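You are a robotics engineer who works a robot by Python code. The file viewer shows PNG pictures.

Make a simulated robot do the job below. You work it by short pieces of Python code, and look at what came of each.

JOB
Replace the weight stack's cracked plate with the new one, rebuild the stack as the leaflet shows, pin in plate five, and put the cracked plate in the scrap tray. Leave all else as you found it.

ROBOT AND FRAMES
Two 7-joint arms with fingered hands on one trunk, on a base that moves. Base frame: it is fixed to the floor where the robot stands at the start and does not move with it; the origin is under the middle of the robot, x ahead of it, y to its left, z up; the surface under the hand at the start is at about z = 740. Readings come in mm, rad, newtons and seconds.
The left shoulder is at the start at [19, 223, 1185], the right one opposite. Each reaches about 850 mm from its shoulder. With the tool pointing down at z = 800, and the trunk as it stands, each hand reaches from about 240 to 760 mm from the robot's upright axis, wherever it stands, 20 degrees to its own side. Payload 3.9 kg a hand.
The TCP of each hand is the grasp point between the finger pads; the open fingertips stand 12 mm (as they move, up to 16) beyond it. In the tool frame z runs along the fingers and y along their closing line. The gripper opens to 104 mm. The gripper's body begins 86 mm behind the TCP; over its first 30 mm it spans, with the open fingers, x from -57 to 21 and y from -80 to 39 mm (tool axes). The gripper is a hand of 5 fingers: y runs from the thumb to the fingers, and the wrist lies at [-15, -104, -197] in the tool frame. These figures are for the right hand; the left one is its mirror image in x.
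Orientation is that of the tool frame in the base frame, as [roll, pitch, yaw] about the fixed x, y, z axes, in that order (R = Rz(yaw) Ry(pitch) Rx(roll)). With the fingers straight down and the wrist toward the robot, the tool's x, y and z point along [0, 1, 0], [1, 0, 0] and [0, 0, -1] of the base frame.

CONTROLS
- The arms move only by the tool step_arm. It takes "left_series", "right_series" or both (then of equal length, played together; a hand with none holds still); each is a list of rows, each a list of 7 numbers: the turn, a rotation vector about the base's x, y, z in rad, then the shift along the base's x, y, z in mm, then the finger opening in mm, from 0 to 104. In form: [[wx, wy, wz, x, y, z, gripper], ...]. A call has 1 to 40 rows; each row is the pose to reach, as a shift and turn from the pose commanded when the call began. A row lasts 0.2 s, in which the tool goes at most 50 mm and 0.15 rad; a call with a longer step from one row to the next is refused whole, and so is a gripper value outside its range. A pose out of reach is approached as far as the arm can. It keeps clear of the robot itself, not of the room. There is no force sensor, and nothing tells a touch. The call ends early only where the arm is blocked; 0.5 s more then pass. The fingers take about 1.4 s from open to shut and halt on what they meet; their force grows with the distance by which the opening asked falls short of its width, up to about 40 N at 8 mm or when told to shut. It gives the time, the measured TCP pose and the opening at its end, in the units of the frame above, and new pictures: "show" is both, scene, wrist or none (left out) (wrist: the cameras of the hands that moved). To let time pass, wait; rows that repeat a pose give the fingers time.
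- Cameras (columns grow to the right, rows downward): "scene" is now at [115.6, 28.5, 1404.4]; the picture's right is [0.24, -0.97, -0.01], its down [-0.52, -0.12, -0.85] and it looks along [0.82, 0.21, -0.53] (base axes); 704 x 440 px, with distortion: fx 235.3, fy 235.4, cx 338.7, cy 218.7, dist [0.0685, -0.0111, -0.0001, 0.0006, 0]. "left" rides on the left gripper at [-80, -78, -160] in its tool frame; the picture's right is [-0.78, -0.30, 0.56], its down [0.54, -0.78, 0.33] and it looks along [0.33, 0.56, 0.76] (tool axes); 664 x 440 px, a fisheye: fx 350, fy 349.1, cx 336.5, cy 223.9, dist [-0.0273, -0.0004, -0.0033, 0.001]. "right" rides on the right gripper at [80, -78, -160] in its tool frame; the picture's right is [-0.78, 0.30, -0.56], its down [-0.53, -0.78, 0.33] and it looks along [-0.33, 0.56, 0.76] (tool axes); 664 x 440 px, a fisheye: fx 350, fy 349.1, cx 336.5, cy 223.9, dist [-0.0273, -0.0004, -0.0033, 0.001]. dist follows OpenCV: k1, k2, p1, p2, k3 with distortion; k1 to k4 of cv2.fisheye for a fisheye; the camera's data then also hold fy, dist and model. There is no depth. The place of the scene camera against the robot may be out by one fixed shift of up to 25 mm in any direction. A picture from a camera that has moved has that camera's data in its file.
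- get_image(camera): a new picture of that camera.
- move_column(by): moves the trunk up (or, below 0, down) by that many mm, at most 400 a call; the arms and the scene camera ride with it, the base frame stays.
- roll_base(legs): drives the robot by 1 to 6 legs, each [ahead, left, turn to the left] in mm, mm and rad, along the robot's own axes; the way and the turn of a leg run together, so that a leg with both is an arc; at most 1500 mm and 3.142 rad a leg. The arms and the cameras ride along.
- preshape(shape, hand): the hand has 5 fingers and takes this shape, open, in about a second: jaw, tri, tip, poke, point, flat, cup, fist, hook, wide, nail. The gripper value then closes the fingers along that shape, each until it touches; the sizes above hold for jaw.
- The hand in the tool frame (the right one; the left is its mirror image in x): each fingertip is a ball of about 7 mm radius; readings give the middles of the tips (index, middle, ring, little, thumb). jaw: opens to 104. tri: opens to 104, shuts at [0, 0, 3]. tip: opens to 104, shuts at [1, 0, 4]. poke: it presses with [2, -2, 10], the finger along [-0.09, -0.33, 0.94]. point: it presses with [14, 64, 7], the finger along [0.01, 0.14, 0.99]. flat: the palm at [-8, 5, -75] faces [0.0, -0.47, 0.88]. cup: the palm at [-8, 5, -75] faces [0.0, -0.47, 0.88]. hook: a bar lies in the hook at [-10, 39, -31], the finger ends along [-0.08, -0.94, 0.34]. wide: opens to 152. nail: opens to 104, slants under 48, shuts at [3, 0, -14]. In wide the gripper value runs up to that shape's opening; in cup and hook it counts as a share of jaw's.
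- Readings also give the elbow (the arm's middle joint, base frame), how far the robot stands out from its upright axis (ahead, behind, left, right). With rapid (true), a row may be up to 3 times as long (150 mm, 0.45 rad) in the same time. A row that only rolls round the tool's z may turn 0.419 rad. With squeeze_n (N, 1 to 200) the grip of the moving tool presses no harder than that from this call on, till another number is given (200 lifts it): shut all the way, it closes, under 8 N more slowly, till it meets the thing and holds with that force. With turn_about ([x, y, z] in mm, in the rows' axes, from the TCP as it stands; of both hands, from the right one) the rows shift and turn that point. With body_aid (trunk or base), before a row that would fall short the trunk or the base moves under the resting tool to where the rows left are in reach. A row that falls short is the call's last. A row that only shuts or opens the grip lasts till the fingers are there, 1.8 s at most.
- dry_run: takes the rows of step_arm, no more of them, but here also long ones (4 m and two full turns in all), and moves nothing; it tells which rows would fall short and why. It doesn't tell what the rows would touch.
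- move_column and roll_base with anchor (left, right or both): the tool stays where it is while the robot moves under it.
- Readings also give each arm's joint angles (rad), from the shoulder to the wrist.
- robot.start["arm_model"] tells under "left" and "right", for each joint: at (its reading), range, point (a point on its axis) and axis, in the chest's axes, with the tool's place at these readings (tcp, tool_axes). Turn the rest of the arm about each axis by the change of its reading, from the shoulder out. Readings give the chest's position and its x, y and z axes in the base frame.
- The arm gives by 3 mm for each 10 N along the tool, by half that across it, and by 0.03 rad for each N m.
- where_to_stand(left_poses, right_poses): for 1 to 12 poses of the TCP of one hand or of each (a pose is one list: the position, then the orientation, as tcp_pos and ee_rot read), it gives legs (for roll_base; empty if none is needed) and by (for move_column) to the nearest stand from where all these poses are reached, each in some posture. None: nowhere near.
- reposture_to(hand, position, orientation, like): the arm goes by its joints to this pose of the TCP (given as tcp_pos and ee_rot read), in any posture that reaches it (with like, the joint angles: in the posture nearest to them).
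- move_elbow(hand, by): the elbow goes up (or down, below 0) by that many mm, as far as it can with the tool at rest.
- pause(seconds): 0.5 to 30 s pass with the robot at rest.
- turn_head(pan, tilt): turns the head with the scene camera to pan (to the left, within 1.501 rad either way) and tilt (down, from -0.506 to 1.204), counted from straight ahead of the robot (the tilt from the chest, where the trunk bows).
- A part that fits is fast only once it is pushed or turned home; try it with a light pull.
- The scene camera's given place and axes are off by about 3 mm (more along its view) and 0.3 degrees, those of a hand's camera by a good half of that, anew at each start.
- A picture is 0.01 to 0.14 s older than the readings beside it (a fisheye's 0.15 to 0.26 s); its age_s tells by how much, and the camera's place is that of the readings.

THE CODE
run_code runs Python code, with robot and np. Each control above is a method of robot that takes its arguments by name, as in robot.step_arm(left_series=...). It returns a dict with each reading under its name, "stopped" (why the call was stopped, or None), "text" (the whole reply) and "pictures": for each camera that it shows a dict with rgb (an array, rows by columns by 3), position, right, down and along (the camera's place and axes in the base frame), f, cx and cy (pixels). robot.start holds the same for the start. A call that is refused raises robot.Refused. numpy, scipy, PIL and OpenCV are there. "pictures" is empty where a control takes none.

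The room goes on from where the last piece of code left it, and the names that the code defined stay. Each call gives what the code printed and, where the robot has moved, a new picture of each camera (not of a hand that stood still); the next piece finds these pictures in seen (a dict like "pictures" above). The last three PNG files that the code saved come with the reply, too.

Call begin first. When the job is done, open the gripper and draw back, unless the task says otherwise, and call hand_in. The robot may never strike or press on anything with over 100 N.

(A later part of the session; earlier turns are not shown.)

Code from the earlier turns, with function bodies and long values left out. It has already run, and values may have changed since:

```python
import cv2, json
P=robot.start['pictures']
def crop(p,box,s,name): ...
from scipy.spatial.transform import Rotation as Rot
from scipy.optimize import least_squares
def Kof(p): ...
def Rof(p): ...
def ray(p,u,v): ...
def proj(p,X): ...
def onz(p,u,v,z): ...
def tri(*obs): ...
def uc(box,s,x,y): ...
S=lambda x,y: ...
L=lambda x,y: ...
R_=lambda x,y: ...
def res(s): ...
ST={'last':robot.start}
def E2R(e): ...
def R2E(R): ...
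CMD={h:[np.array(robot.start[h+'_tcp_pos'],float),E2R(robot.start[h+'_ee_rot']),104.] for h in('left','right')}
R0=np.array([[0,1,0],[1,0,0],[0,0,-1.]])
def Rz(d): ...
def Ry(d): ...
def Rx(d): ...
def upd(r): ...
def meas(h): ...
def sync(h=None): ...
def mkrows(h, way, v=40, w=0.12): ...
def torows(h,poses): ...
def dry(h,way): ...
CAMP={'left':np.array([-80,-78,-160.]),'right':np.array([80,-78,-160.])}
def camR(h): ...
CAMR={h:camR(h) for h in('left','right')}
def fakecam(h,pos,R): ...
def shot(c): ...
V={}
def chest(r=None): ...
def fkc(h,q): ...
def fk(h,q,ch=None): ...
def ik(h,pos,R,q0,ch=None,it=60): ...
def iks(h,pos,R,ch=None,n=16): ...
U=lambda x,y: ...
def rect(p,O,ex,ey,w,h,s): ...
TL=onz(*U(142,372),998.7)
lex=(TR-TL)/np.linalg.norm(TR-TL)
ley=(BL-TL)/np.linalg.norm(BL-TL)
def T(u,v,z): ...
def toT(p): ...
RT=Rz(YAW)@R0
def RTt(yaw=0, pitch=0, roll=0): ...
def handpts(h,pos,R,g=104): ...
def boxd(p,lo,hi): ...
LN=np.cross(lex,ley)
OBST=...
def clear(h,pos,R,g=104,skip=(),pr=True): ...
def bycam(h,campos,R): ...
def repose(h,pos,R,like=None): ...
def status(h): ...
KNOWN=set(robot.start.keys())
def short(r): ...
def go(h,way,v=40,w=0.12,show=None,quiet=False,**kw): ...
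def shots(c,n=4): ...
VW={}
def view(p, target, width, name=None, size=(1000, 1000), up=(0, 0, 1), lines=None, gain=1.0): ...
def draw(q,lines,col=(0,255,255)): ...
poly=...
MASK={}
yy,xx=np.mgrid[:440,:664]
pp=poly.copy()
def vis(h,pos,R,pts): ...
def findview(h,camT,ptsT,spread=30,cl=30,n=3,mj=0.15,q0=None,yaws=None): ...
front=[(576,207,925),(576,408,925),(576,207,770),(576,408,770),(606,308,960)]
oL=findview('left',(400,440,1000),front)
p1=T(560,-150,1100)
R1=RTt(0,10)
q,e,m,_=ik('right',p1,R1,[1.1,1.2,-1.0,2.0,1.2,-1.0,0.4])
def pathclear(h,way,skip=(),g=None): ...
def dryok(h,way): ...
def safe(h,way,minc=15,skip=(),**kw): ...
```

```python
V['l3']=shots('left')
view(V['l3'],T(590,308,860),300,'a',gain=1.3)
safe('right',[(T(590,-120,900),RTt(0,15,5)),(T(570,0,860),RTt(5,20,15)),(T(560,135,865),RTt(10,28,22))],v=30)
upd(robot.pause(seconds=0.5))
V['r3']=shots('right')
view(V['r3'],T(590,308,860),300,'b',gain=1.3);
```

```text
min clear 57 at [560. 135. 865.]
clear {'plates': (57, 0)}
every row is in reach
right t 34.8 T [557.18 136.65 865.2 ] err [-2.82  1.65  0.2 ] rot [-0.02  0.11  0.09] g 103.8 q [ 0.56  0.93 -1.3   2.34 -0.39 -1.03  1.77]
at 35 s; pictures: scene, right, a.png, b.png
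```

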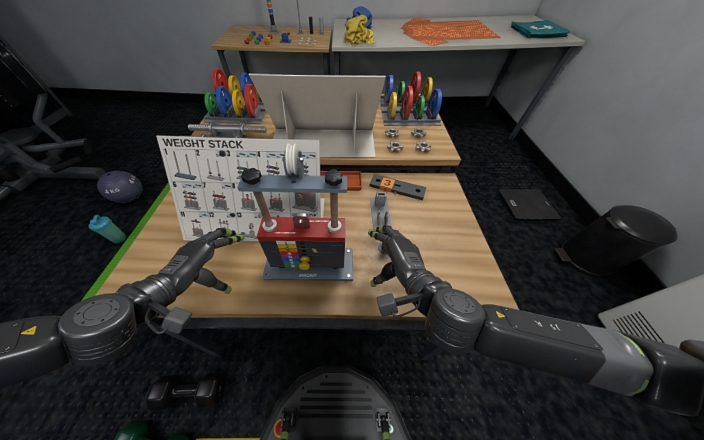

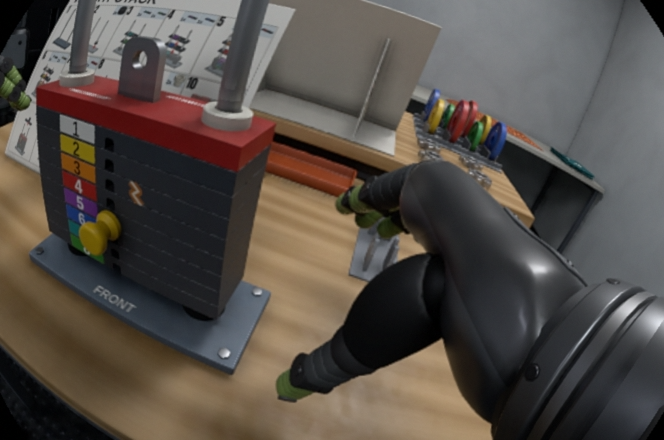

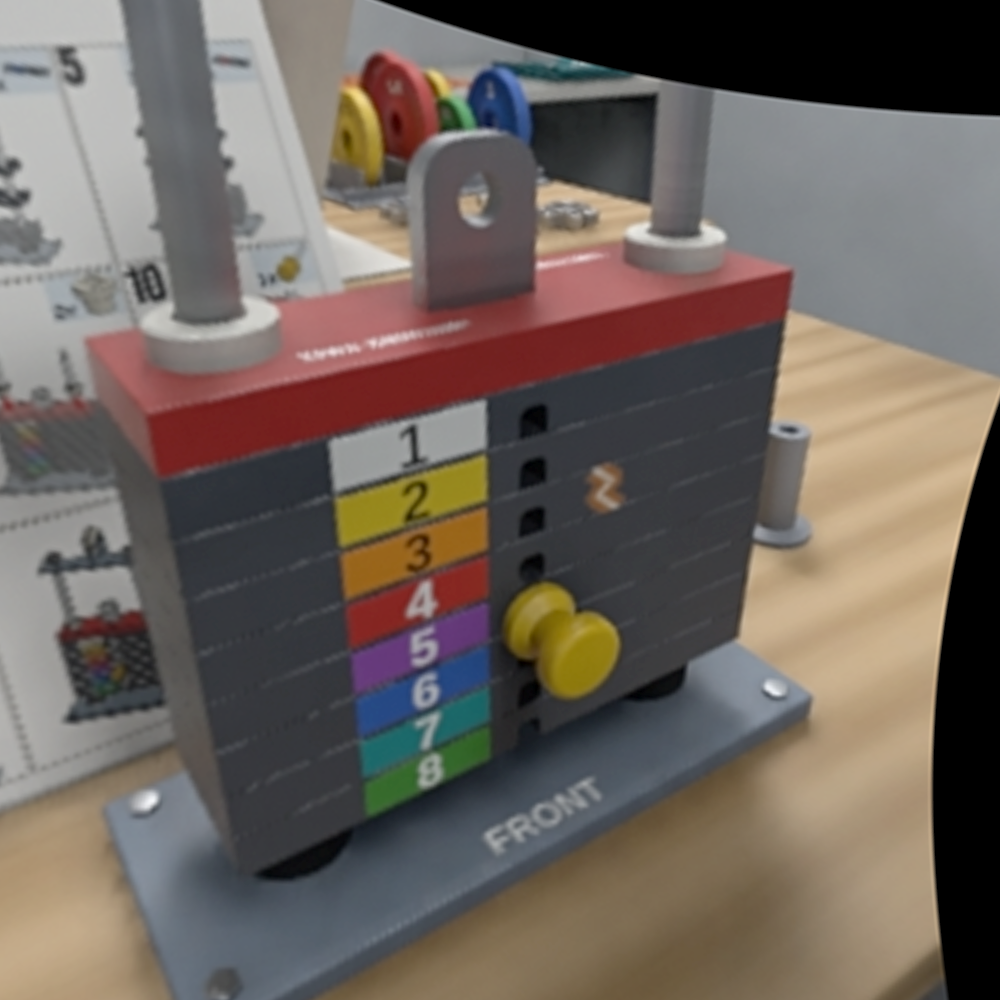

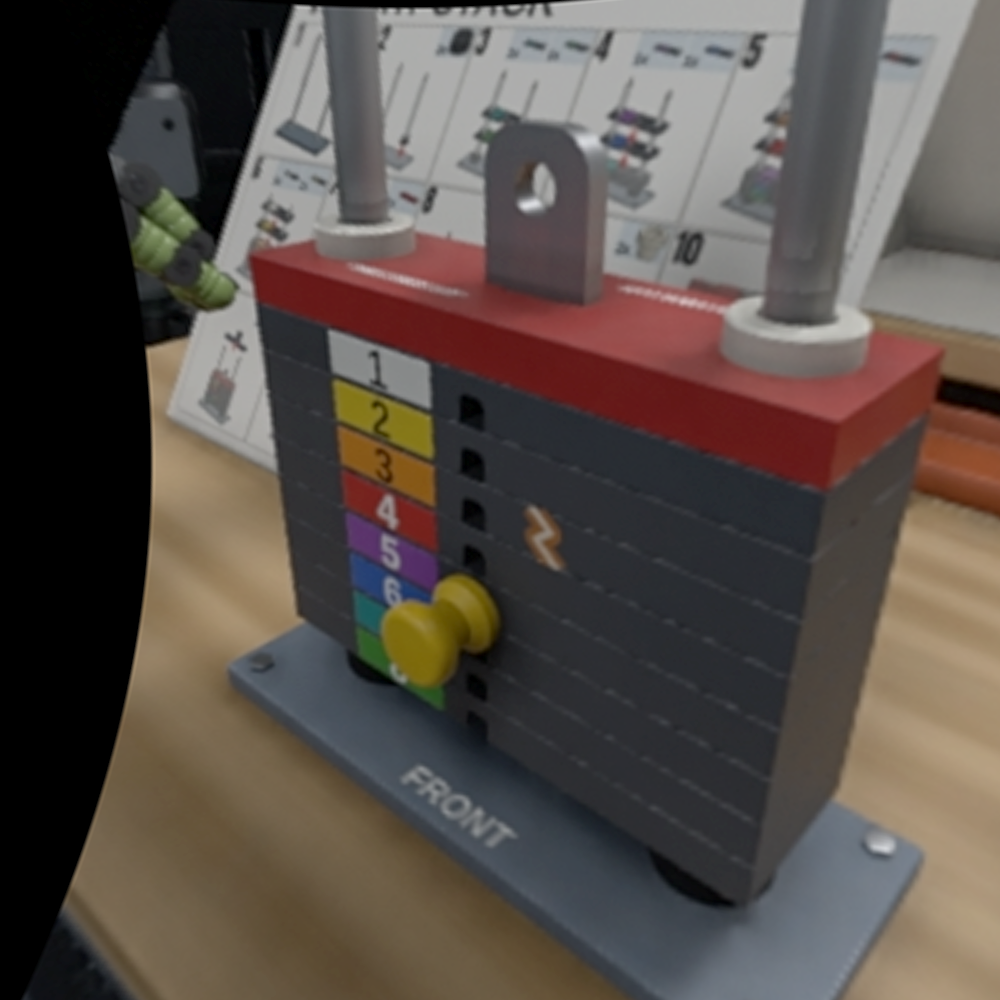

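```python
A=lambda x,y:(VW['a'],x,y);B=lambda x,y:(VW['b'],x,y);C=lambda x,y:(VW['c'],x,y)
def tt(n,*o):
    X,e=tri(*o);print(n,toT(X),e);return toT(X)
def onu(o,u):
    p,x,y=o;d=toT(ray(p,x,y));c=toT(p['position']);return c+d*(u-c[0])/d[0]
def onv(o,v):
    p,x,y=o;d=toT(ray(p,x,y));c=toT(p['position']);return c+d*(v-c[1])/d[1]
def onZ(o,z): return toT(onz(*o,z))
tt('redFLt',A(148,416),B(251,256));tt('redFRt',A(793,270),B(838,424));tt('redFLb',A(160,477),B(258,302));tt('redFRb',A(785,318),B(830,488))
tt('l1tl',A(329,437),B(328,329));tt('l1tr',A(486,400),B(431,361));tt('l8br',A(491,757),B(444,711))
tt('8FR',A(738,638),B(752,905));tt('8FL',A(240,875),B(298,617));tt('pinface',A(583,656),B(412,642));tt('boltFL',A(224,983),B(261,661));tt('stemhole',A(479,198),B(534,187))
tt('stemFL',A(428,310),B(487,283));tt('stemFR',A(535,292),B(585,305))
tt('bushL',A(211,319),B(364,226));tt('bushR',A(676,237),B(797,322))
print(onZ(B(943,350),916),onZ(A(87,339),916))
```

```text
redFLt [577.4  405.76 917.57] [6.8, 4.4]
redFRt [576.18 207.01 918.4 ] [3.8, 6.1]
redFLb [577.81 405.69 902.67] [5.0, 3.3]
redFRb [577.14 206.63 903.31] [5.9, 9.3]
l1tl [576.03 366.6  902.57] [4.2, 3.2]
l1tr [576.42 322.22 902.27] [7.0, 6.5]
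l8br [575.82 321.92 776.87] [4.2, 4.0]
8FR [577.63 206.15 775.22] [6.1, 8.8]
8FL [577.48 405.54 775.53] [1.9, 1.4]
pinface [550.28 307.1  828.38] [5.1, 5.1]
boltFL [565.07 418.07 753.52] [3.9, 2.7]
stemhole [601.75 306.97 947.3 ] [6.1, 6.2]
stemFL [601.6  323.88 919.35] [4.0, 3.7]
stemFR [601.33 288.53 919.34] [6.4, 7.0]
bushL [605.19 381.35 926.4 ] [5.0, 3.7]
bushR [604.33 231.   926.68] [4.9, 6.9]
[644.77 210.15 916.  ] [635.7  404.48 916.  ]
at 35 s; pictures: none, as the robot has not moved
```

```python
for h,k in (('left','l3'),('right','r3')):
    p,R=meas(h);print(R.T@(V[k]['position']-p),CAMP[h],np.degrees(Rot.from_matrix((R.T@Rof(V[k]))@CAMR[h].T).as_rotvec()))
r=robot.get_image(camera='left');print(r.keys());print(r['text'])
top=[(606,232,1070),(606,383,1070),(606,308,1125),(585,208,1040),(585,408,1040)]
oL=findview('left',(470,440,1210),top,n=2)
oR=findview('right',(470,170,1210),top,n=2,q0=[1.3,1.3,-1.3,2.1,1.0,-1.0,1.0])
```

```text
[ -80.46  -77.52 -159.42] [ -78.    -75.75 -159.08] [-0.04 -0.11 -0.08]
[  79.9   -76.84 -159.33] [  79.12  -77.79 -161.95] [-0.1  -0.03  0.01]
dict_keys(['stopped', 'text', 'taken', 'pictures'])
taken
tcp [ 618.18  451.06 1102.55] ypr [-24.92  29.69  -1.02] cam [ 454.95  442.89 1204.61] q [ 1.12  1.39 -0.88  2.34  1.01 -0.78  0.72] elbow [ 261.06  769.91 1156.48]
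tcp [ 638.98  422.14 1086.3 ] ypr [-36.31  24.42   1.23] cam [ 482.79  437.11 1198.14] q [ 1.29  1.25 -1.06  2.18  1.26 -0.78  0.37] elbow [ 307.07  755.79 1152.04]
tcp [ 619.4   198.01 1091.84] ypr [46.53 19.38  0.21] cam [ 474.87  159.86 1219.1 ] q [ 1.49  0.78 -1.21  2.15  1.11 -1.01  0.64] elbow [ 439.55 -211.78 1158.06]
tcp [ 639.19  186.95 1081.16] ypr [36.31 24.42  1.23] cam [ 482.79  167.11 1198.14] q [ 1.42  0.8  -1.23  2.2   0.83 -1.03  0.89] elbow [ 433.54 -216.44 1142.93]
at 35 s; pictures: none, as the robot has not moved
```

```python
def tag(p,h):
    p['tcp'],p['Rt']=meas(h);p['hand']=h;p['q']=np.array(ST['last'][h+'_joint angles']);return p
tag(V['l3'],'left');tag(V['r3'],'right')
def snap(h,key=None,n=3,wait=True):
    if wait: upd(robot.pause(seconds=0.5))
    p=tag(shots(h,n),h)
    if key: V[key]=p
    return p
def mount(p): return p['Rt'].T@(p['position']-p['tcp']),np.degrees(Rot.from_matrix((p['Rt'].T@Rof(p))@CAMR[p['hand']].T).as_rotvec())
safe('left',[(T(580,520,930),RTt(-15,25,-10)),(T(610,500,1060),RTt(-25,25,0))],v=30); print(mount(snap('left','l4')))
safe('left',[(T(635,455,1095),RTt(-32,26,0))],v=30); print(mount(snap('left','l5')))
safe('right',[(T(590,100,930),RTt(15,20,10)),(T(620,120,1060),RTt(30,20,0))],v=30); print(mount(snap('right','r4')))
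safe('right',[(T(635,160,1095),RTt(35,24,0))],v=30); print(mount(snap('right','r5')))
view(V['l5'],T(606,308,1070),250,'a',gain=1.3,size=(1200,900));view(V['r5'],T(606,308,1070),250,'b',gain=1.3,size=(1200,900));
```

```text
min clear 42 at [543.67 471.13 878.92]
clear {'plates': (42, 0), 'rodL': (59, 0)}
every row is in reach
left t 37.5 T [ 607.31  500.97 1059.2 ] err [-2.69  0.97 -0.8 ] rot [-0.16 -0.07 -0.08] g 104.0 q [ 0.85  1.55 -0.75  2.29  1.15 -0.61  0.53]
(array([ -79.75,  -77.68, -157.52]), array([-0.06, -0.03, -0.09]))
min clear 52 at [ 620.  482. 1074.]
clear {'bar': (52, 0)}
every row is in reach
left t 39.7 T [ 635.87  454.87 1093.3 ] err [ 0.87 -0.13 -1.7 ] rot [ 0.14 -0.21 -0.13] g 104.0 q [ 1.06  1.32 -0.8   2.2   1.27 -0.79  0.37]
(array([ -79.14,  -77.98, -159.94]), array([ 0.07, -0.02, -0.12]))
min clear 57 at [ 620.  120. 1060.]
clear {'bar': (57, 0)}
every row is in reach
right t 43.1 T [ 616.55  122.36 1056.2 ] err [-3.45  2.36 -3.8 ] rot [-0.11 -0.03 -0.02] g 103.8 q [ 1.37  0.98 -1.2   2.32  0.85 -1.1   0.91]
(array([  79.64,  -76.01, -161.18]), array([ 0.02, -0.14, -0.01]))
min clear 50 at [ 627.5  140.  1077.5]
clear {'bar': (50, 0)}
every row is in reach
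right t 44.6 T [ 633.66  160.71 1093.5 ] err [-1.34  0.71 -1.5 ] rot [0.08 0.08 0.14] g 103.8 q [ 1.42  0.87 -1.17  2.24  0.89 -1.07  0.85]
(array([  81.03,  -75.68, -160.13]), array([-0.  , -0.04,  0.17]))
at 45 s; pictures: scene, right, left, a.png, b.png
```

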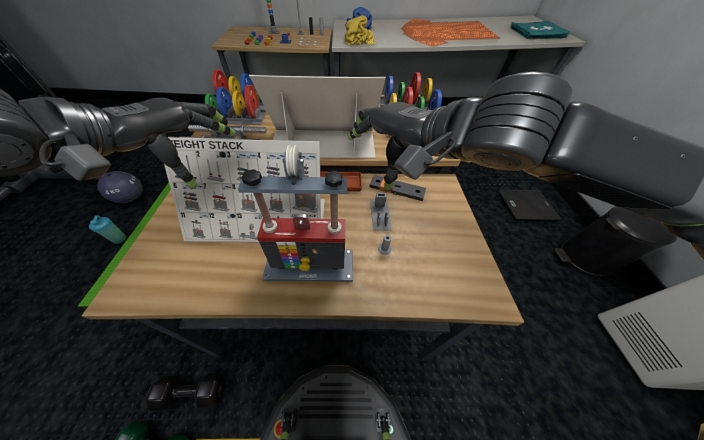

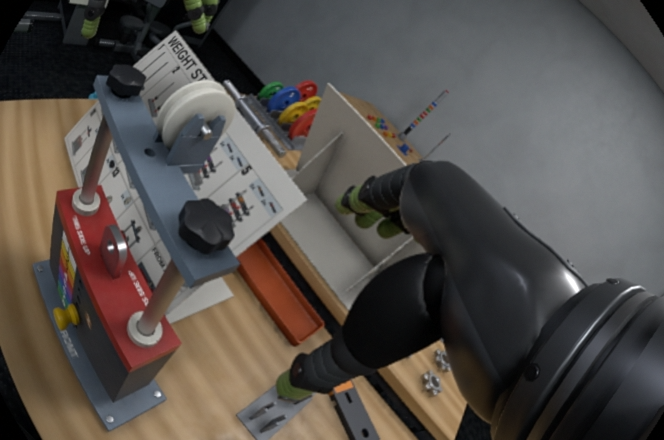

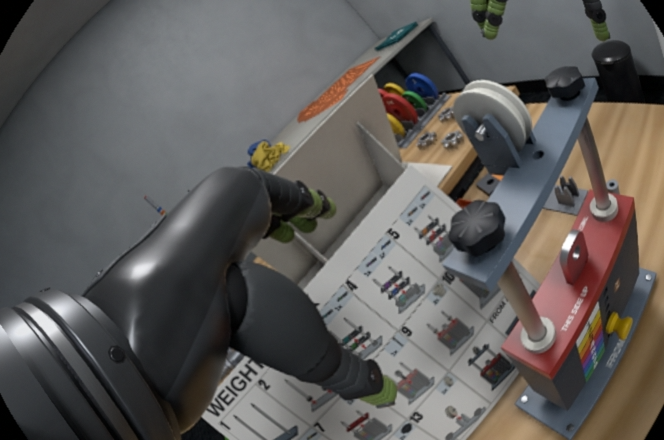

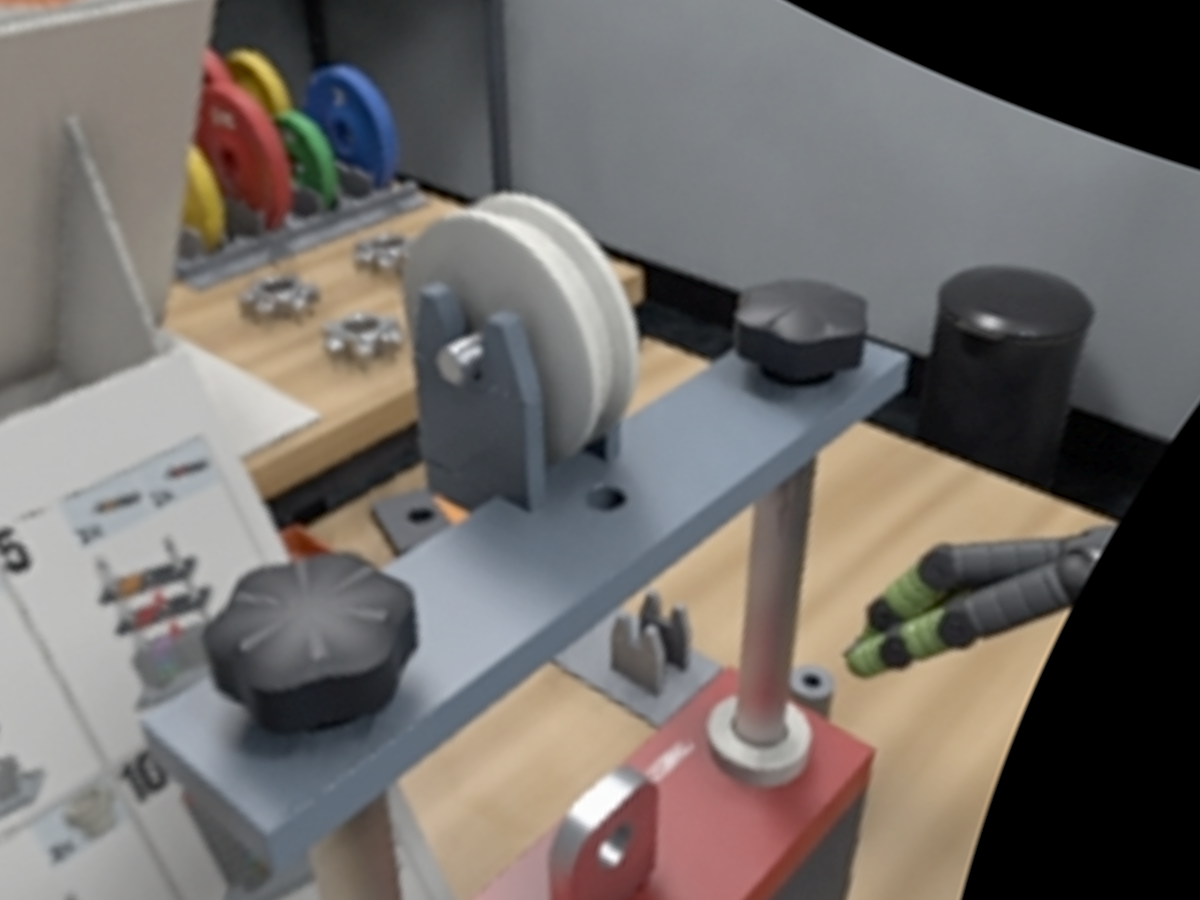

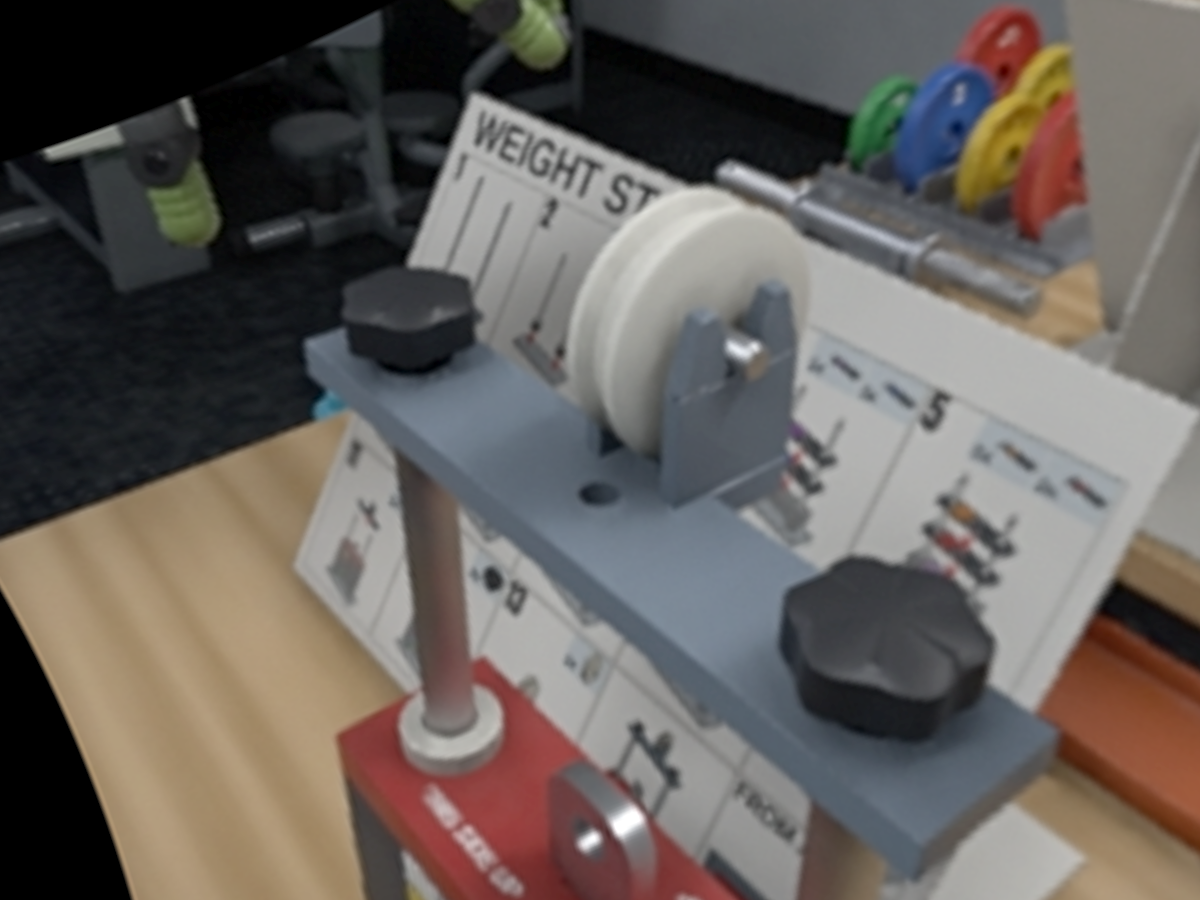

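```python
V['l0']=dict(P['left']);V['l0'].update(hand='left',tcp=np.array(robot.start['left_tcp_pos']),Rt=E2R(robot.start['left_ee_rot']))
V['rs']=dict(P['right']);V['rs'].update(hand='right',tcp=np.array(robot.start['right_tcp_pos']),Rt=E2R(robot.start['right_ee_rot']))
for k in V: V[k]['hand']='left' if k[0]=='l' else 'right'
SC=2.5
def gray(im): return cv2.cvtColor(im,cv2.COLOR_RGB2GRAY).astype(np.float32)
ref=gray(rect(V['l1'],TL,lex,ley,420,300,SC))
mk=np.ones(ref.shape,np.uint8);mk[int(190*SC):,int(315*SC):]=0;mk[:int(35*SC),int(360*SC):]=0
fe=cv2.goodFeaturesToTrack(cv2.GaussianBlur(ref,(0,0),2),150,0.02,30,mask=mk,blockSize=15)[:,0].round().astype(int)
H=24;fe=np.array([f for f in fe if H<f[0]<ref.shape[1]-H and H<f[1]<ref.shape[0]-H]);print(len(fe))
def subpk(m):
    y,x=np.unravel_index(np.argmax(m),m.shape)
    if not(0<x<m.shape[1]-1 and 0<y<m.shape[0]-1): return None
    dx=0.5*(m[y,x-1]-m[y,x+1])/(m[y,x-1]-2*m[y,x]+m[y,x+1]);dy=0.5*(m[y-1,x]-m[y+1,x])/(m[y-1,x]-2*m[y,x]+m[y+1,x]);return x+dx,y+dy,m[y,x]
def leafmatch(p,thr=0.85):
    pad=40;im=gray(rect(p,TL-(lex+ley)*pad/SC,lex,ley,420+2*pad/SC,300+2*pad/SC,SC));out={};ds=[]
    for i,(x,y) in enumerate(fe):
        t=ref[y-H:y+H+1,x-H:x+H+1];s=im[y+pad-H-25:y+pad+H+26,x+pad-H-25:x+pad+H+26]
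        if s.std()<3: continue
        k=subpk(cv2.matchTemplate(s,t,cv2.TM_CCOEFF_NORMED))
        if k is None or k[2]<thr: continue
        d=np.array(k[:2])-25;X=TL+lex*(x+d[0]+.5)/SC+ley*(y+d[1]+.5)/SC;uv=proj(p,X)
        if 3<uv[0]<660 and 3<uv[1]<436: out[i]=uv;ds.append(d/SC)
    return out,np.array(ds)
LM={}
for k,p in V.items():
    LM[k],ds=leafmatch(p);print(k,len(LM[k]),np.median(ds,0) if len(ds) else '',ds.std(0) if len(ds) else '')
```

```text
145
l1 145 [-0.  0.] [0. 0.]
l2 89 [ 0.35 -1.55] [0.9  1.59]
r0 12 [-5.74 -2.04] [1.49 0.34]
l3 77 [-0.56 -2.4 ] [0.81 0.55]
r3 35 [-7.42 -5.77] [2.65 2.2 ]
l4 102 [-1.17 -2.1 ] [0.52 0.69]
l5 85 [-1.31 -1.04] [0.85 1.07]
r4 35 [-5.59 -1.83] [2.23 0.67]
r5 38 [-6.09 -2.2 ] [2.96 1.81]
l0 80 [-4.72 -0.17] [1.51 1.43]
rs 86 [-6.48  0.89] [2.07 1.25]
at 45 s; pictures: none, as the robot has not moved
```

```python
def rays(p,uv):
    uv=np.asarray(uv,float);x=(uv[:,0]-p['cx'])/p['f'];y=(uv[:,1]-p['cy'])/p['fy'];td=np.hypot(x,y);k=p['dist'];t=td
    for _ in range(12): t=td/(1+k[0]*t**2+k[1]*t**4+k[2]*t**6+k[3]*t**8)
    return np.stack([np.sin(t)*x/td,np.sin(t)*y/td,np.cos(t)],1)@Rof(p).T
def adj(p,m):
    q=dict(p);Rc=Rof(p);q['position']=p['position']+Rc@m[:3];M=Rc@Rot.from_rotvec(np.radians(m[3:6])).as_matrix();q['right'],q['down'],q['along']=M.T;return q
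def wadj(p,t,yaw):
    q=dict(p);Z=Rz(yaw);q['position']=Z@p['position']+t;M=Z@Rof(p);q['right'],q['down'],q['along']=M.T;return q
keys=list(V.keys());early=['l0','rs','l1']
def cams(x,perview):
    out={}
    for i,k in enumerate(keys):
        p=adj(V[k],x[3:9] if k[0]=='l' else x[9:15])
        if k in early: p=wadj(p,np.r_[x[15:17],0],x[17])
        if perview: p=adj(p,x[18+6*i:24+6*i])
        out[k]=p
    return out
uv1=np.array([LM['l1'][i] for i in range(len(fe))])
def leafpts(x,cs):
    n=LN+x[0]*lex/100+x[1]*ley/100;o=TL+210*lex+150*ley+x[2]*LN;p=cs['l1'];d=rays(p,uv1)
    return p['position']+d*(((o-p['position'])@n)/(d@n))[:,None]
def resid(x,perview,det=False):
    cs=cams(x,perview);X=leafpts(x,cs);rr={}
    for k in keys:
        if k=='l1': continue
        ids=list(LM[k]);rr[k]=(proj(cs[k],X[ids])-np.array([LM[k][i] for i in ids]))
    if det: return rr
    pr=[x[3:6]/2,x[6:9]/0.2,x[9:12]/2,x[12:15]/0.2,x[15:17]/5,x[17:18]/0.5]
    if perview: pr.append((x[18:].reshape(-1,6)/np.array([.7,.7,.7,.07,.07,.07])).ravel())
    return np.concatenate([v.ravel()/0.25 for v in rr.values()]+pr)
for pv in (False,True):
    s=least_squares(resid,np.zeros(18+(6*len(keys) if pv else 0)),args=(pv,),loss='soft_l1')
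    print('plane',s.x[:3],'L',s.x[3:9],'R',s.x[9:15],'odo',s.x[15:18])
    rr=resid(s.x,pv,True)
    for i,k in enumerate(keys):
        if k!='l1': print(k,np.median(rr[k],0),np.median(np.abs(rr[k]),0),s.x[18+6*i:24+6*i] if pv else '')
```

```text
plane [-1.17 -2.33 -5.37] L [-1.74 -5.57 -0.97 -0.21  0.39 -0.11] R [ 4.94 -0.04 -1.74 -0.4  -0.17  0.06] odo [ 0.78  0.89 -0.07]
l2 [0.18 0.08] [0.19 0.21] 
r0 [0.13 0.2 ] [0.13 0.2 ] 
l3 [-0.46 -0.19] [0.46 0.24] 
r3 [ 0.18 -0.12] [0.22 0.12] 
l4 [0.27 0.32] [0.28 0.34] 
l5 [-0.49 -0.19] [0.49 0.24] 
r4 [0.06 0.  ] [0.09 0.14] 
r5 [-0.07  0.25] [0.07 0.26] 
l0 [0.17 0.19] [0.19 0.19] 
rs [-0.04 -0.08] [0.05 0.22] 
plane [-1.4  -3.24 -5.34] L [ 0.12 -0.73 -1.34  0.    0.02 -0.06] R [ 0.07  0.64 -0.59 -0.2  -0.06  0.06] odo [ 1.3  -0.04  0.03]
l2 [ 0.   -0.01] [0.07 0.07] [-0.59 -0.48  1.46  0.04 -0.04 -0.01]
r0 [ 0. -0.] [0.05 0.04] [-0.09  0.02 -0.18  0.01 -0.02 -0.01]
l3 [-0.    0.01] [0.05 0.04] [-0.12 -0.17 -0.92 -0.03 -0.17  0.06]
r3 [-0.    0.02] [0.05 0.03] [ 0.31  0.21 -0.05 -0.05 -0.02  0.01]
l4 [0.01 0.  ] [0.06 0.04] [ 0.45  0.64 -0.21  0.01  0.05 -0.  ]
l5 [ 0.01 -0.02] [0.06 0.07] [ 0.02  0.08  0.1  -0.02  0.02 -0.  ]
r4 [0.01 0.  ] [0.04 0.08] [-0.04 -0.19  0.56  0.01 -0.    0.06]
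r5 [0.02 0.  ] [0.04 0.07] [ 0.15  0.15 -0.43  0.    0.02 -0.03]
l0 [-0.   -0.02] [0.07 0.07] [ 0.15  0.01 -0.38 -0.08  0.16  0.01]
rs [0.01 0.01] [0.04 0.06] [-0.33 -0.1   0.08  0.01  0.01 -0.01]
at 45 s; pictures: none, as the robot has not moved
```

```python
def raw(p,q,x,y): return proj(p,p['position']+100*ray(q,x,y))
MP={}
def addp(n,k,q,x,y): MP.setdefault(n,{})[k]=raw(V[k],q,x,y)
qa=view(V['l3'],T(590,308,860),300);qb=view(V['r3'],T(590,308,860),300)
for n,a,b in [('redFLt',(148,416),(251,256)),('redFRt',(793,270),(838,424)),('redFLb',(160,477),(258,302)),('redFRb',(785,318),(830,488)),('l1tl',(329,437),(328,329)),('l1tr',(486,400),(431,361)),('l8br',(491,757),(444,711)),('8FR',(738,638),(752,905)),('8FL',(240,875),(298,617)),('pinface',(583,656),(412,642)),('boltFL',(224,983),(261,661)),('stemhole',(479,198),(534,187)),('stemFL',(428,310),(487,283)),('stemFR',(535,292),(585,305)),('redBRt',None,(943,350)),('redBLt',(87,339),None)]:
    if a: addp(n,'l3',qa,*a)
    if b: addp(n,'r3',qb,*b)
qa=VW['a'];qb=VW['b']
for n,a,b in [('barFLt',(270,836),(307,342)),('barFRt',(908,354),(917,848)),('barhole',(605,498),(599,493)),('redFRt',(875,750),None),('redBRt',(727,668),None),('redBLt',None,(482,657)),('redFLt',None,(337,737)),('knobL',(312,618),(409,293)),('knobR',(801,302),(888,622))]:
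    if a: addp(n,'l5',qa,*a)
    if b: addp(n,'r5',qb,*b)
MN=list(MP);X0=np.array([tri(*[(V[k],*uv) for k,uv in MP[n].items()])[0] for n in MN]);NP=18+6*len(keys)
def resid2(x):
    cs=cams(x,True);X=X0+x[NP:].reshape(-1,3)
    rr=[(proj(cs[k],X[i])-uv)/0.4 for i,n in enumerate(MN) for k,uv in MP[n].items()]
    return np.concatenate([resid(x[:NP],True)]+rr)
s2=least_squares(resid2,np.r_[s.x,np.zeros(3*len(MN))],loss='soft_l1')
x=s2.x;CS=cams(x,True);LEAFX=leafpts(x,CS)
print('plane',x[:3],'L',x[3:9],'R',x[9:15],'odo',x[15:18])
MOUNT={'left':x[3:9],'right':x[9:15]}
for i,n in enumerate(MN):
    X=X0[i]+x[NP:].reshape(-1,3)[i];print(n,toT(X),[round(float(np.linalg.norm(proj(CS[k],X)-uv)),1) for k,uv in MP[n].items()])
for k in keys:
    if 'tcp' in V[k] and k not in early: print(k,*mount(CS[k]))
```

```text
plane [-1.42 -3.32 -5.22] L [ 0.23 -0.88 -1.21  0.01  0.01 -0.08] R [-0.11  1.09 -0.79 -0.14  0.    0.06] odo [ 1.24 -0.07  0.04]
redFLt [576.68 405.36 917.8 ] [0.1, 0.2, 0.2]
redFRt [575.19 206.37 918.39] [0.7, 0.2, 0.3]
redFLb [577.21 405.32 902.95] [0.3, 0.4]
redFRb [576.22 205.89 903.65] [0.7, 0.3]
l1tl [575.28 366.12 902.92] [0.4, 0.7]
l1tr [575.59 321.5  902.41] [0.5, 0.7]
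l8br [574.85 321.31 776.78] [0.0, 0.0]
8FR [576.63 205.43 775.37] [0.9, 0.7]
8FL [576.89 405.33 775.49] [0.5, 1.0]
pinface [549.22 306.33 828.53] [0.2, 0.2]
boltFL [564.35 417.85 753.05] [0.1, 0.1]
stemhole [601.07 306.47 947.56] [0.1, 0.1]
stemFL [600.89 323.44 919.61] [0.5, 0.7]
stemFR [600.6  287.9  919.55] [0.5, 0.4]
redBRt [632.96 206.47 917.98] [0.0, 0.1]
redBLt [632.6  404.87 918.65] [0.1, 0.2]
barFLt [ 586.78  406.01 1057.9 ] [0.3, 1.2]
barFRt [ 585.14  206.26 1058.57] [1.0, 0.3]
barhole [ 604.61  306.38 1058.45] [0.1, 0.1]
knobL [ 604.01  381.89 1075.61] [0.4, 2.0]
knobR [ 604.09  230.44 1076.18] [1.5, 0.4]
l3 [ -81.93  -77.93 -161.24] [-0.13  0.03 -0.17]
r3 [  79.47  -78.6  -159.76] [ 0.02 -0.04  0.21]
l4 [ -80.83  -78.53 -158.31] [-0.08 -0.11 -0.11]
l5 [ -80.05  -77.96 -160.97] [ 0.08 -0.08 -0.18]
r4 [  79.32  -76.77 -160.92] [ 0.09 -0.13  0.14]
r5 [  80.64  -77.22 -160.55] [ 0.09 -0.09  0.23]
at 45 s; pictures: none, as the robot has not moved
```

```python
NOM={'left':np.array([-80.4,-78,-160.1]),'right':np.array([79.9,-77.8,-160.2])}
NOMR={'left':Rot.from_rotvec(np.radians([-0.04,-0.05,-0.15])).as_matrix()@CAMR['left'],'right':Rot.from_rotvec(np.radians([0.07,-0.09,0.19])).as_matrix()@CAMR['right']}
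def tcp_from_cam(p):
    h=p['hand'];R=Rof(p)@NOMR[h].T;return p['position']-R@NOM[h],R
for k,c in (('l3',oL and T(537.61,462.99,870.41)),('l4',T(610,500,1060)),('l5',T(635,455,1095)),('r3',T(560,135,865)),('r4',T(620,120,1060)),('r5',T(635,160,1095))):
    print(k,'reading-cmd',toT(V[k]['tcp']-c),'BA-cmd',toT(tcp_from_cam(CS[k])[0]-c),'rawcam-cmd',toT(tcp_from_cam(adj(V[k],MOUNT[V[k]['hand']]))[0]-c))
ORG=T(604.6,305.8,0);YAW=-9.35;TU=Rz(YAW)[:,0];TV=Rz(YAW)[:,1]
def T(u,v,z): return ORG+u*TU+v*TV+np.array([0,0,z])
def dT(p): p=np.asarray(p,float); return np.array([p@TU,p@TV,p[2]])
def toT(p): return dT(np.asarray(p,float)-ORG)
RT=Rz(YAW)@R0
sh=np.array([604.6,305.8,0]);OBST={k:(np.array(a)-sh,np.array(b)-sh) for k,(a,b) in OBST.items()}
def status(h):
    r=ST['last'];p,R=meas(h)
    e=Rot.from_matrix(R@CMD[h][1].T).as_rotvec()
    print(h,'t',r['clock'],'T',toT(p),'err',dT(p-CMD[h][0]),'rot',dT(np.degrees(e)),'g',r[h+'_grip_width'],'q',np.array(r[h+'_joint angles']))
    for k in r:
        if k not in KNOWN and 'allow a turn' not in k: print('  !!',k,r[k])
    if r['stopped']: print('  STOPPED',r['stopped'])
def onu(o,u):
    p,x,y=o;d=dT(ray(p,x,y));c=toT(p['position']);return c+d*(u-c[0])/d[0]
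def onv(o,v):
    p,x,y=o;d=dT(ray(p,x,y));c=toT(p['position']);return c+d*(v-c[1])/d[1]
def localize(p):
    lm,_=leafmatch(p,0.85);ids=list(lm)
    if len(ids)<8: return p,0,0
    uv=np.array([lm[i] for i in ids]);X=LEAFX[ids]
    s=least_squares(lambda m:np.r_[(proj(adj(p,m),X)-uv).ravel()/0.2,m/np.array([.7,.7,.7,.07,.07,.07])],np.zeros(6),loss='soft_l1')
    q=adj(p,s.x);return q,len(ids),s.x
def snap(h,key=None,n=3,wait=True,loc=True):
    if wait: upd(robot.pause(seconds=0.5))
    p=adj(tag(shots(h,n),h),MOUNT[h]);p['cmd']=[np.array(CMD[h][0]),CMD[h][1],CMD[h][2]]
    k=0
    if loc: p,k,m=localize(p)
    tp,tR=tcp_from_cam(p)
    print(' snap',h,'feat',k,'cam-cmd',dT(tp-CMD[h][0]),dT(np.degrees(Rot.from_matrix(tR@CMD[h][1].T).as_rotvec())),'read-cmd',dT(p['tcp']-CMD[h][0]))
    if key: V[key]=p
    return p
VC={k:CS[k] for k in keys}
qa=view(VC['l5'],T(15,0,1085),130,'a',gain=1.3);qb=view(VC['r5'],T(15,0,1085),130,'b',gain=1.3)
```

```text
l3 reading-cmd [ 0.24 -0.96  0.79] BA-cmd [-0.32 -1.72  2.41] rawcam-cmd [ 0.28 -2.24  1.63]
l4 reading-cmd [-2.73  2.48  0.5 ] BA-cmd [-2.61  1.72 -1.3 ] rawcam-cmd [-2.04  1.63 -0.65]
l5 reading-cmd [ 0.75 -0.65 -1.2 ] BA-cmd [ 0.42 -0.06 -0.73] rawcam-cmd [ 0.33 -0.16 -0.62]
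r3 reading-cmd [-2.69  1.46  0.3 ] BA-cmd [-3.09  1.36 -0.49] rawcam-cmd [-2.48  1.7  -0.26]
r4 reading-cmd [-3.32  2.17 -4.  ] BA-cmd [-2.41  2.   -2.94] rawcam-cmd [-3.02  1.69 -2.71]
r5 reading-cmd [-1.44  0.69 -1.8 ] BA-cmd [-1.59  1.41 -1.3 ] rawcam-cmd [-1.5   1.71 -1.51]
at 45 s; pictures: a.png, b.png
```

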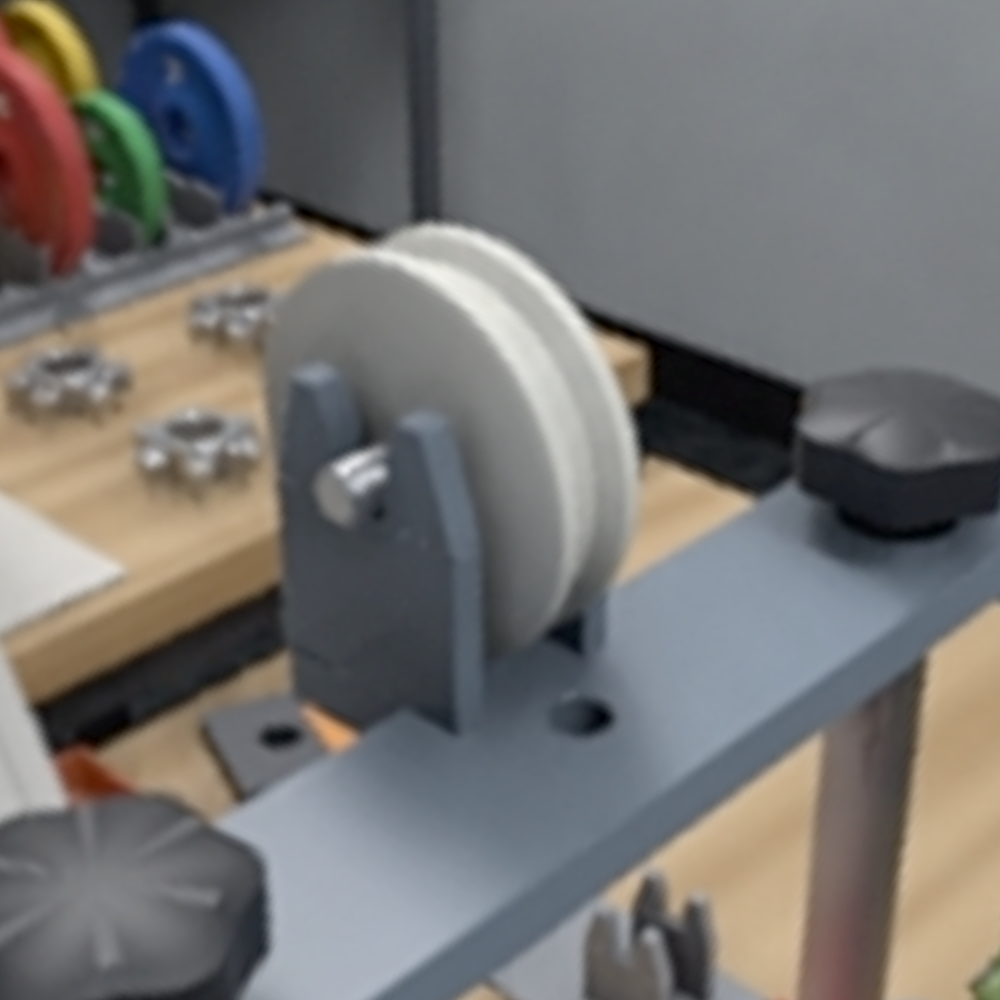

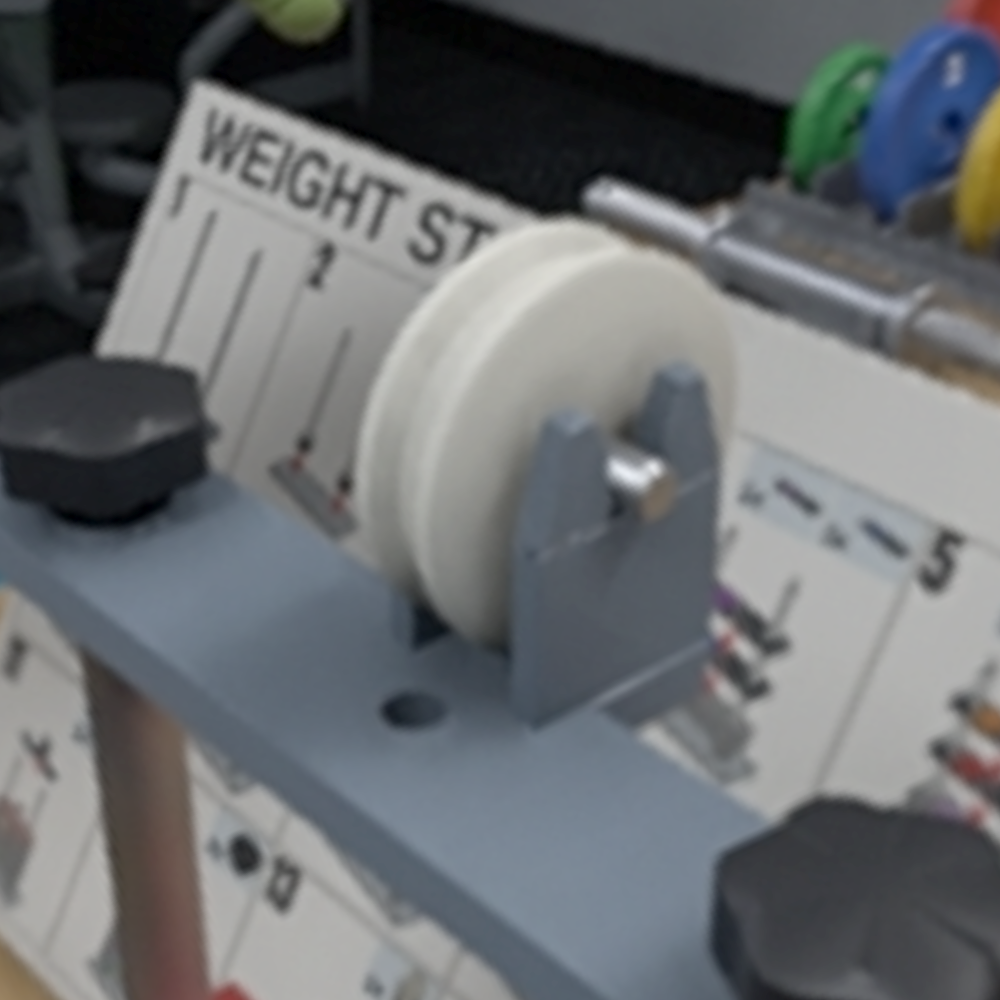

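```python
for w in (16,18,20,22): print(w,onv(A(336,497),w),onv(B(657,497),-w))
for w in (14,16): print('tips',w,onv(A(316,372),w),onv(B(681,372),-w),onv(A(424,421),w),onv(B(569,418),-w))
print(onZ(A(460,737),1058),onZ(B(533,727),1058),onZ(A(585,655),1058),onZ(B(415,650),1058))
def circ(c,r,ax='z',n=48):
    t=np.linspace(0,2*np.pi,n+1);e={'z':((1,0,0),(0,1,0)),'v':((1,0,0),(0,0,1)),'u':((0,1,0),(0,0,1))}[ax]
    return [T(*(np.array(c)+r*np.cos(a)*np.array(e[0])+r*np.sin(a)*np.array(e[1]))) for a in t]
def rectl(c,du,dv,yaw=0):
    return [T(*(np.array(c)+Rz(yaw)@np.array([a*du/2,b*dv/2,0]))) for a,b in((-1,-1),(-1,1),(1,1),(1,-1),(-1,-1))]
ls=[circ((27,9,1093),30,'v'),circ((27,-9,1093),30,'v'),circ((0,75,1074),19),circ((0,-75,1074),19),circ((0,75,1064),19),circ((0,-75,1064),19),rectl((0,0,1058),38,200)]
qa=view(VC['l5'],T(10,0,1075),200,'a',gain=1.3,lines=ls,size=(1300,900));qb=view(VC['r5'],T(10,0,1075),200,'b',gain=1.3,lines=ls,size=(1300,900))
hold=[(40,-225,740),(260,-200,740),(260,-250,795),(360,-230,755),(290,-400,740)]
oR=findview('right',(60,-250,990),hold,n=2)
```

```text
16 [  28.9    16.   1086.57] [  27.59  -16.   1087.46]
18 [  26.58   18.   1088.26] [  25.41  -18.   1089.17]
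20 [  24.26   20.   1089.95] [  23.23  -20.   1090.87]
22 [  21.94   22.   1091.64] [  21.05  -22.   1092.57]
tips 14 [  33.92   14.   1101.99] [  33.1   -14.   1102.68] [  14.35   14.   1101.82] [  13.55  -14.   1102.99]
tips 16 [  31.56   16.   1103.44] [  30.88  -16.   1104.15] [  12.27   16.   1103.27] [  11.59  -16.   1104.46]
[   8.52   14.37 1058.  ] [   9.63  -12.45 1058.  ] [   9.34  -11.19 1058.  ] [   9.44   11.54 1058.  ]
tcp [ 133.44 -366.03  843.64] ypr [-4.66  0.5  -7.13] cam [  62.51 -261.4   993.84] q [ 1.08  0.86 -1.27  1.63  0.63 -1.16  0.94] elbow [-205.37 -538.22 1071.66]
tcp [  84.48 -331.57  811.56] ypr [-30.47  -4.25   9.71] cam [  53.18 -255.43  989.78] q [ 0.91  0.88 -1.19  1.78  0.56 -1.26  1.55] elbow [-229.19 -543.12 1043.85]
at 45 s; pictures: a.png, b.png
```

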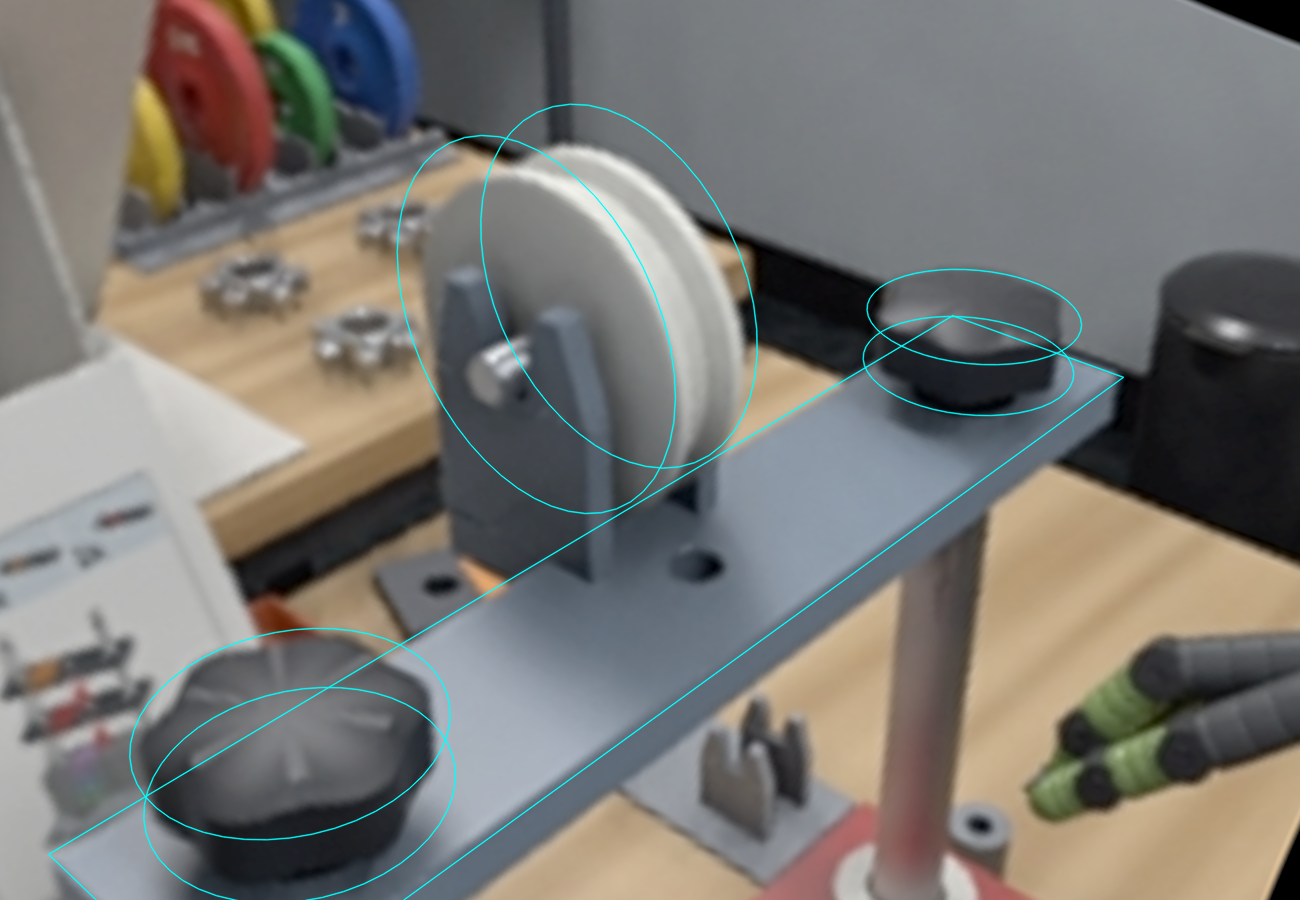

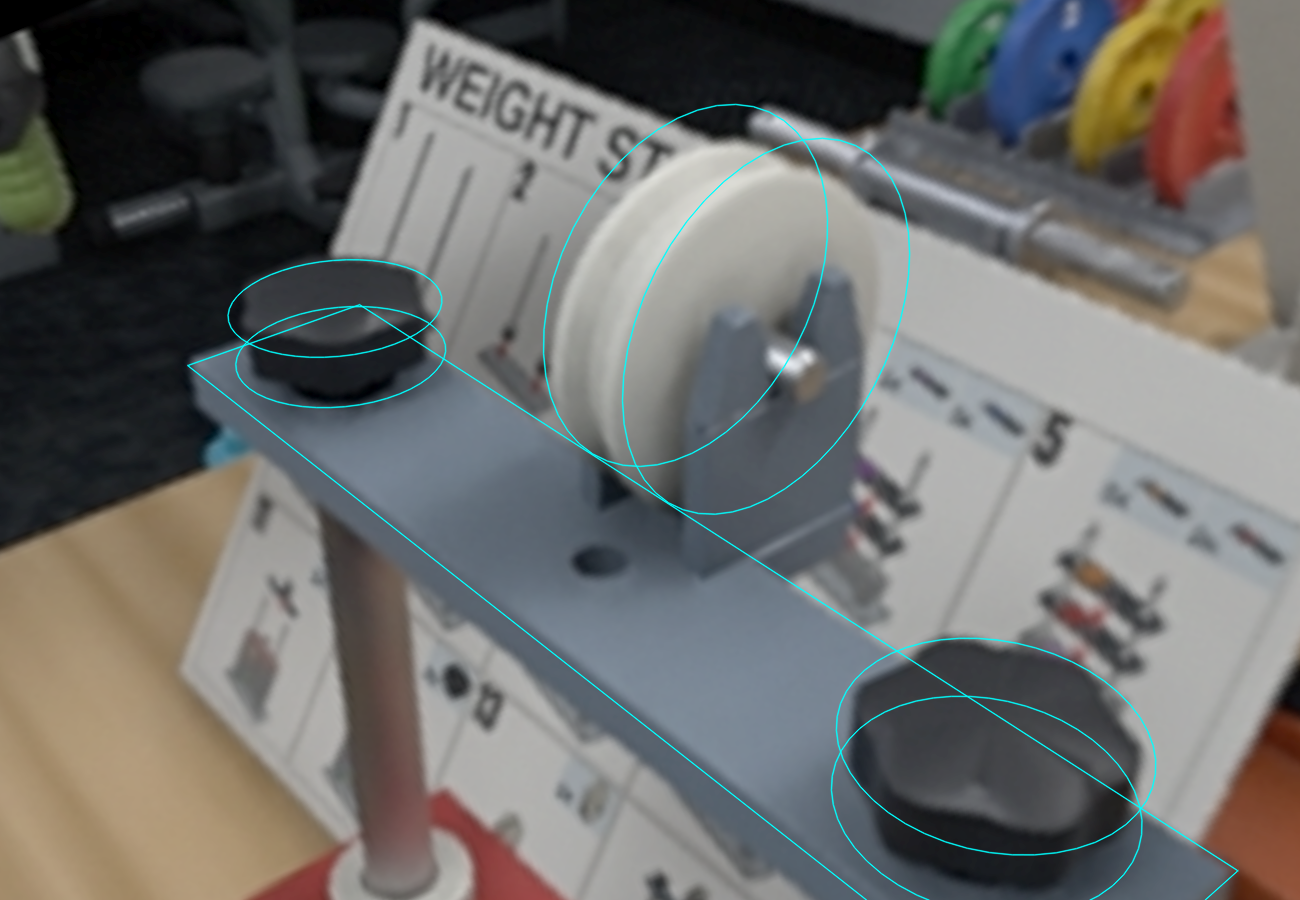

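```python
safe('right',[(T(20,-250,1050),RTt(15,10,0)),(T(130,-350,860),RTt(0,0,-5))],v=35)
snap('right','r6')
safe('right',[(T(180,-300,880),RTt(50,5,0))],v=35)
snap('right','r7')
view(V['r6'],T(170,-225,765),260,'a',gain=1.2,up=TU,size=(1000,1100));view(V['r7'],T(170,-225,765),260,'b',gain=1.2,up=TU,size=(1000,1100))
```

```text
min clear 57 at [  29.88 -158.66 1089.38]
clear {'bar': (57, 0)}
every row is in reach
right t 47.8 T [ 129.45 -350.38  859.8 ] err [-0.55 -0.38 -0.2 ] rot [-0.16 -0.03 -0.2 ] g 103.8 q [ 1.18  0.89 -1.37  1.67  0.74 -1.09  0.92]
 snap right feat 0 cam-cmd [ 0.43 -0.2   0.58] [ 0.13  0.07 -0.1 ] read-cmd [ 0.73  0.44 -0.1 ]
min clear 72 at [ 163.33 -316.67  873.33]
clear {}
every row is in reach
right t 50.7 T [ 179.72 -299.33  880.5 ] err [-0.28  0.67  0.5 ] rot [-0.17 -0.23  0.21] g 103.8 q [ 1.23  0.75 -1.28  1.21  1.7  -0.86 -0.6 ]
 snap right feat 0 cam-cmd [ 0.01 -0.21  1.61] [ 0.08 -0.05  0.19] read-cmd [0.02 0.72 0.6 ]
at 51 s; pictures: scene, right, a.png, b.png
```

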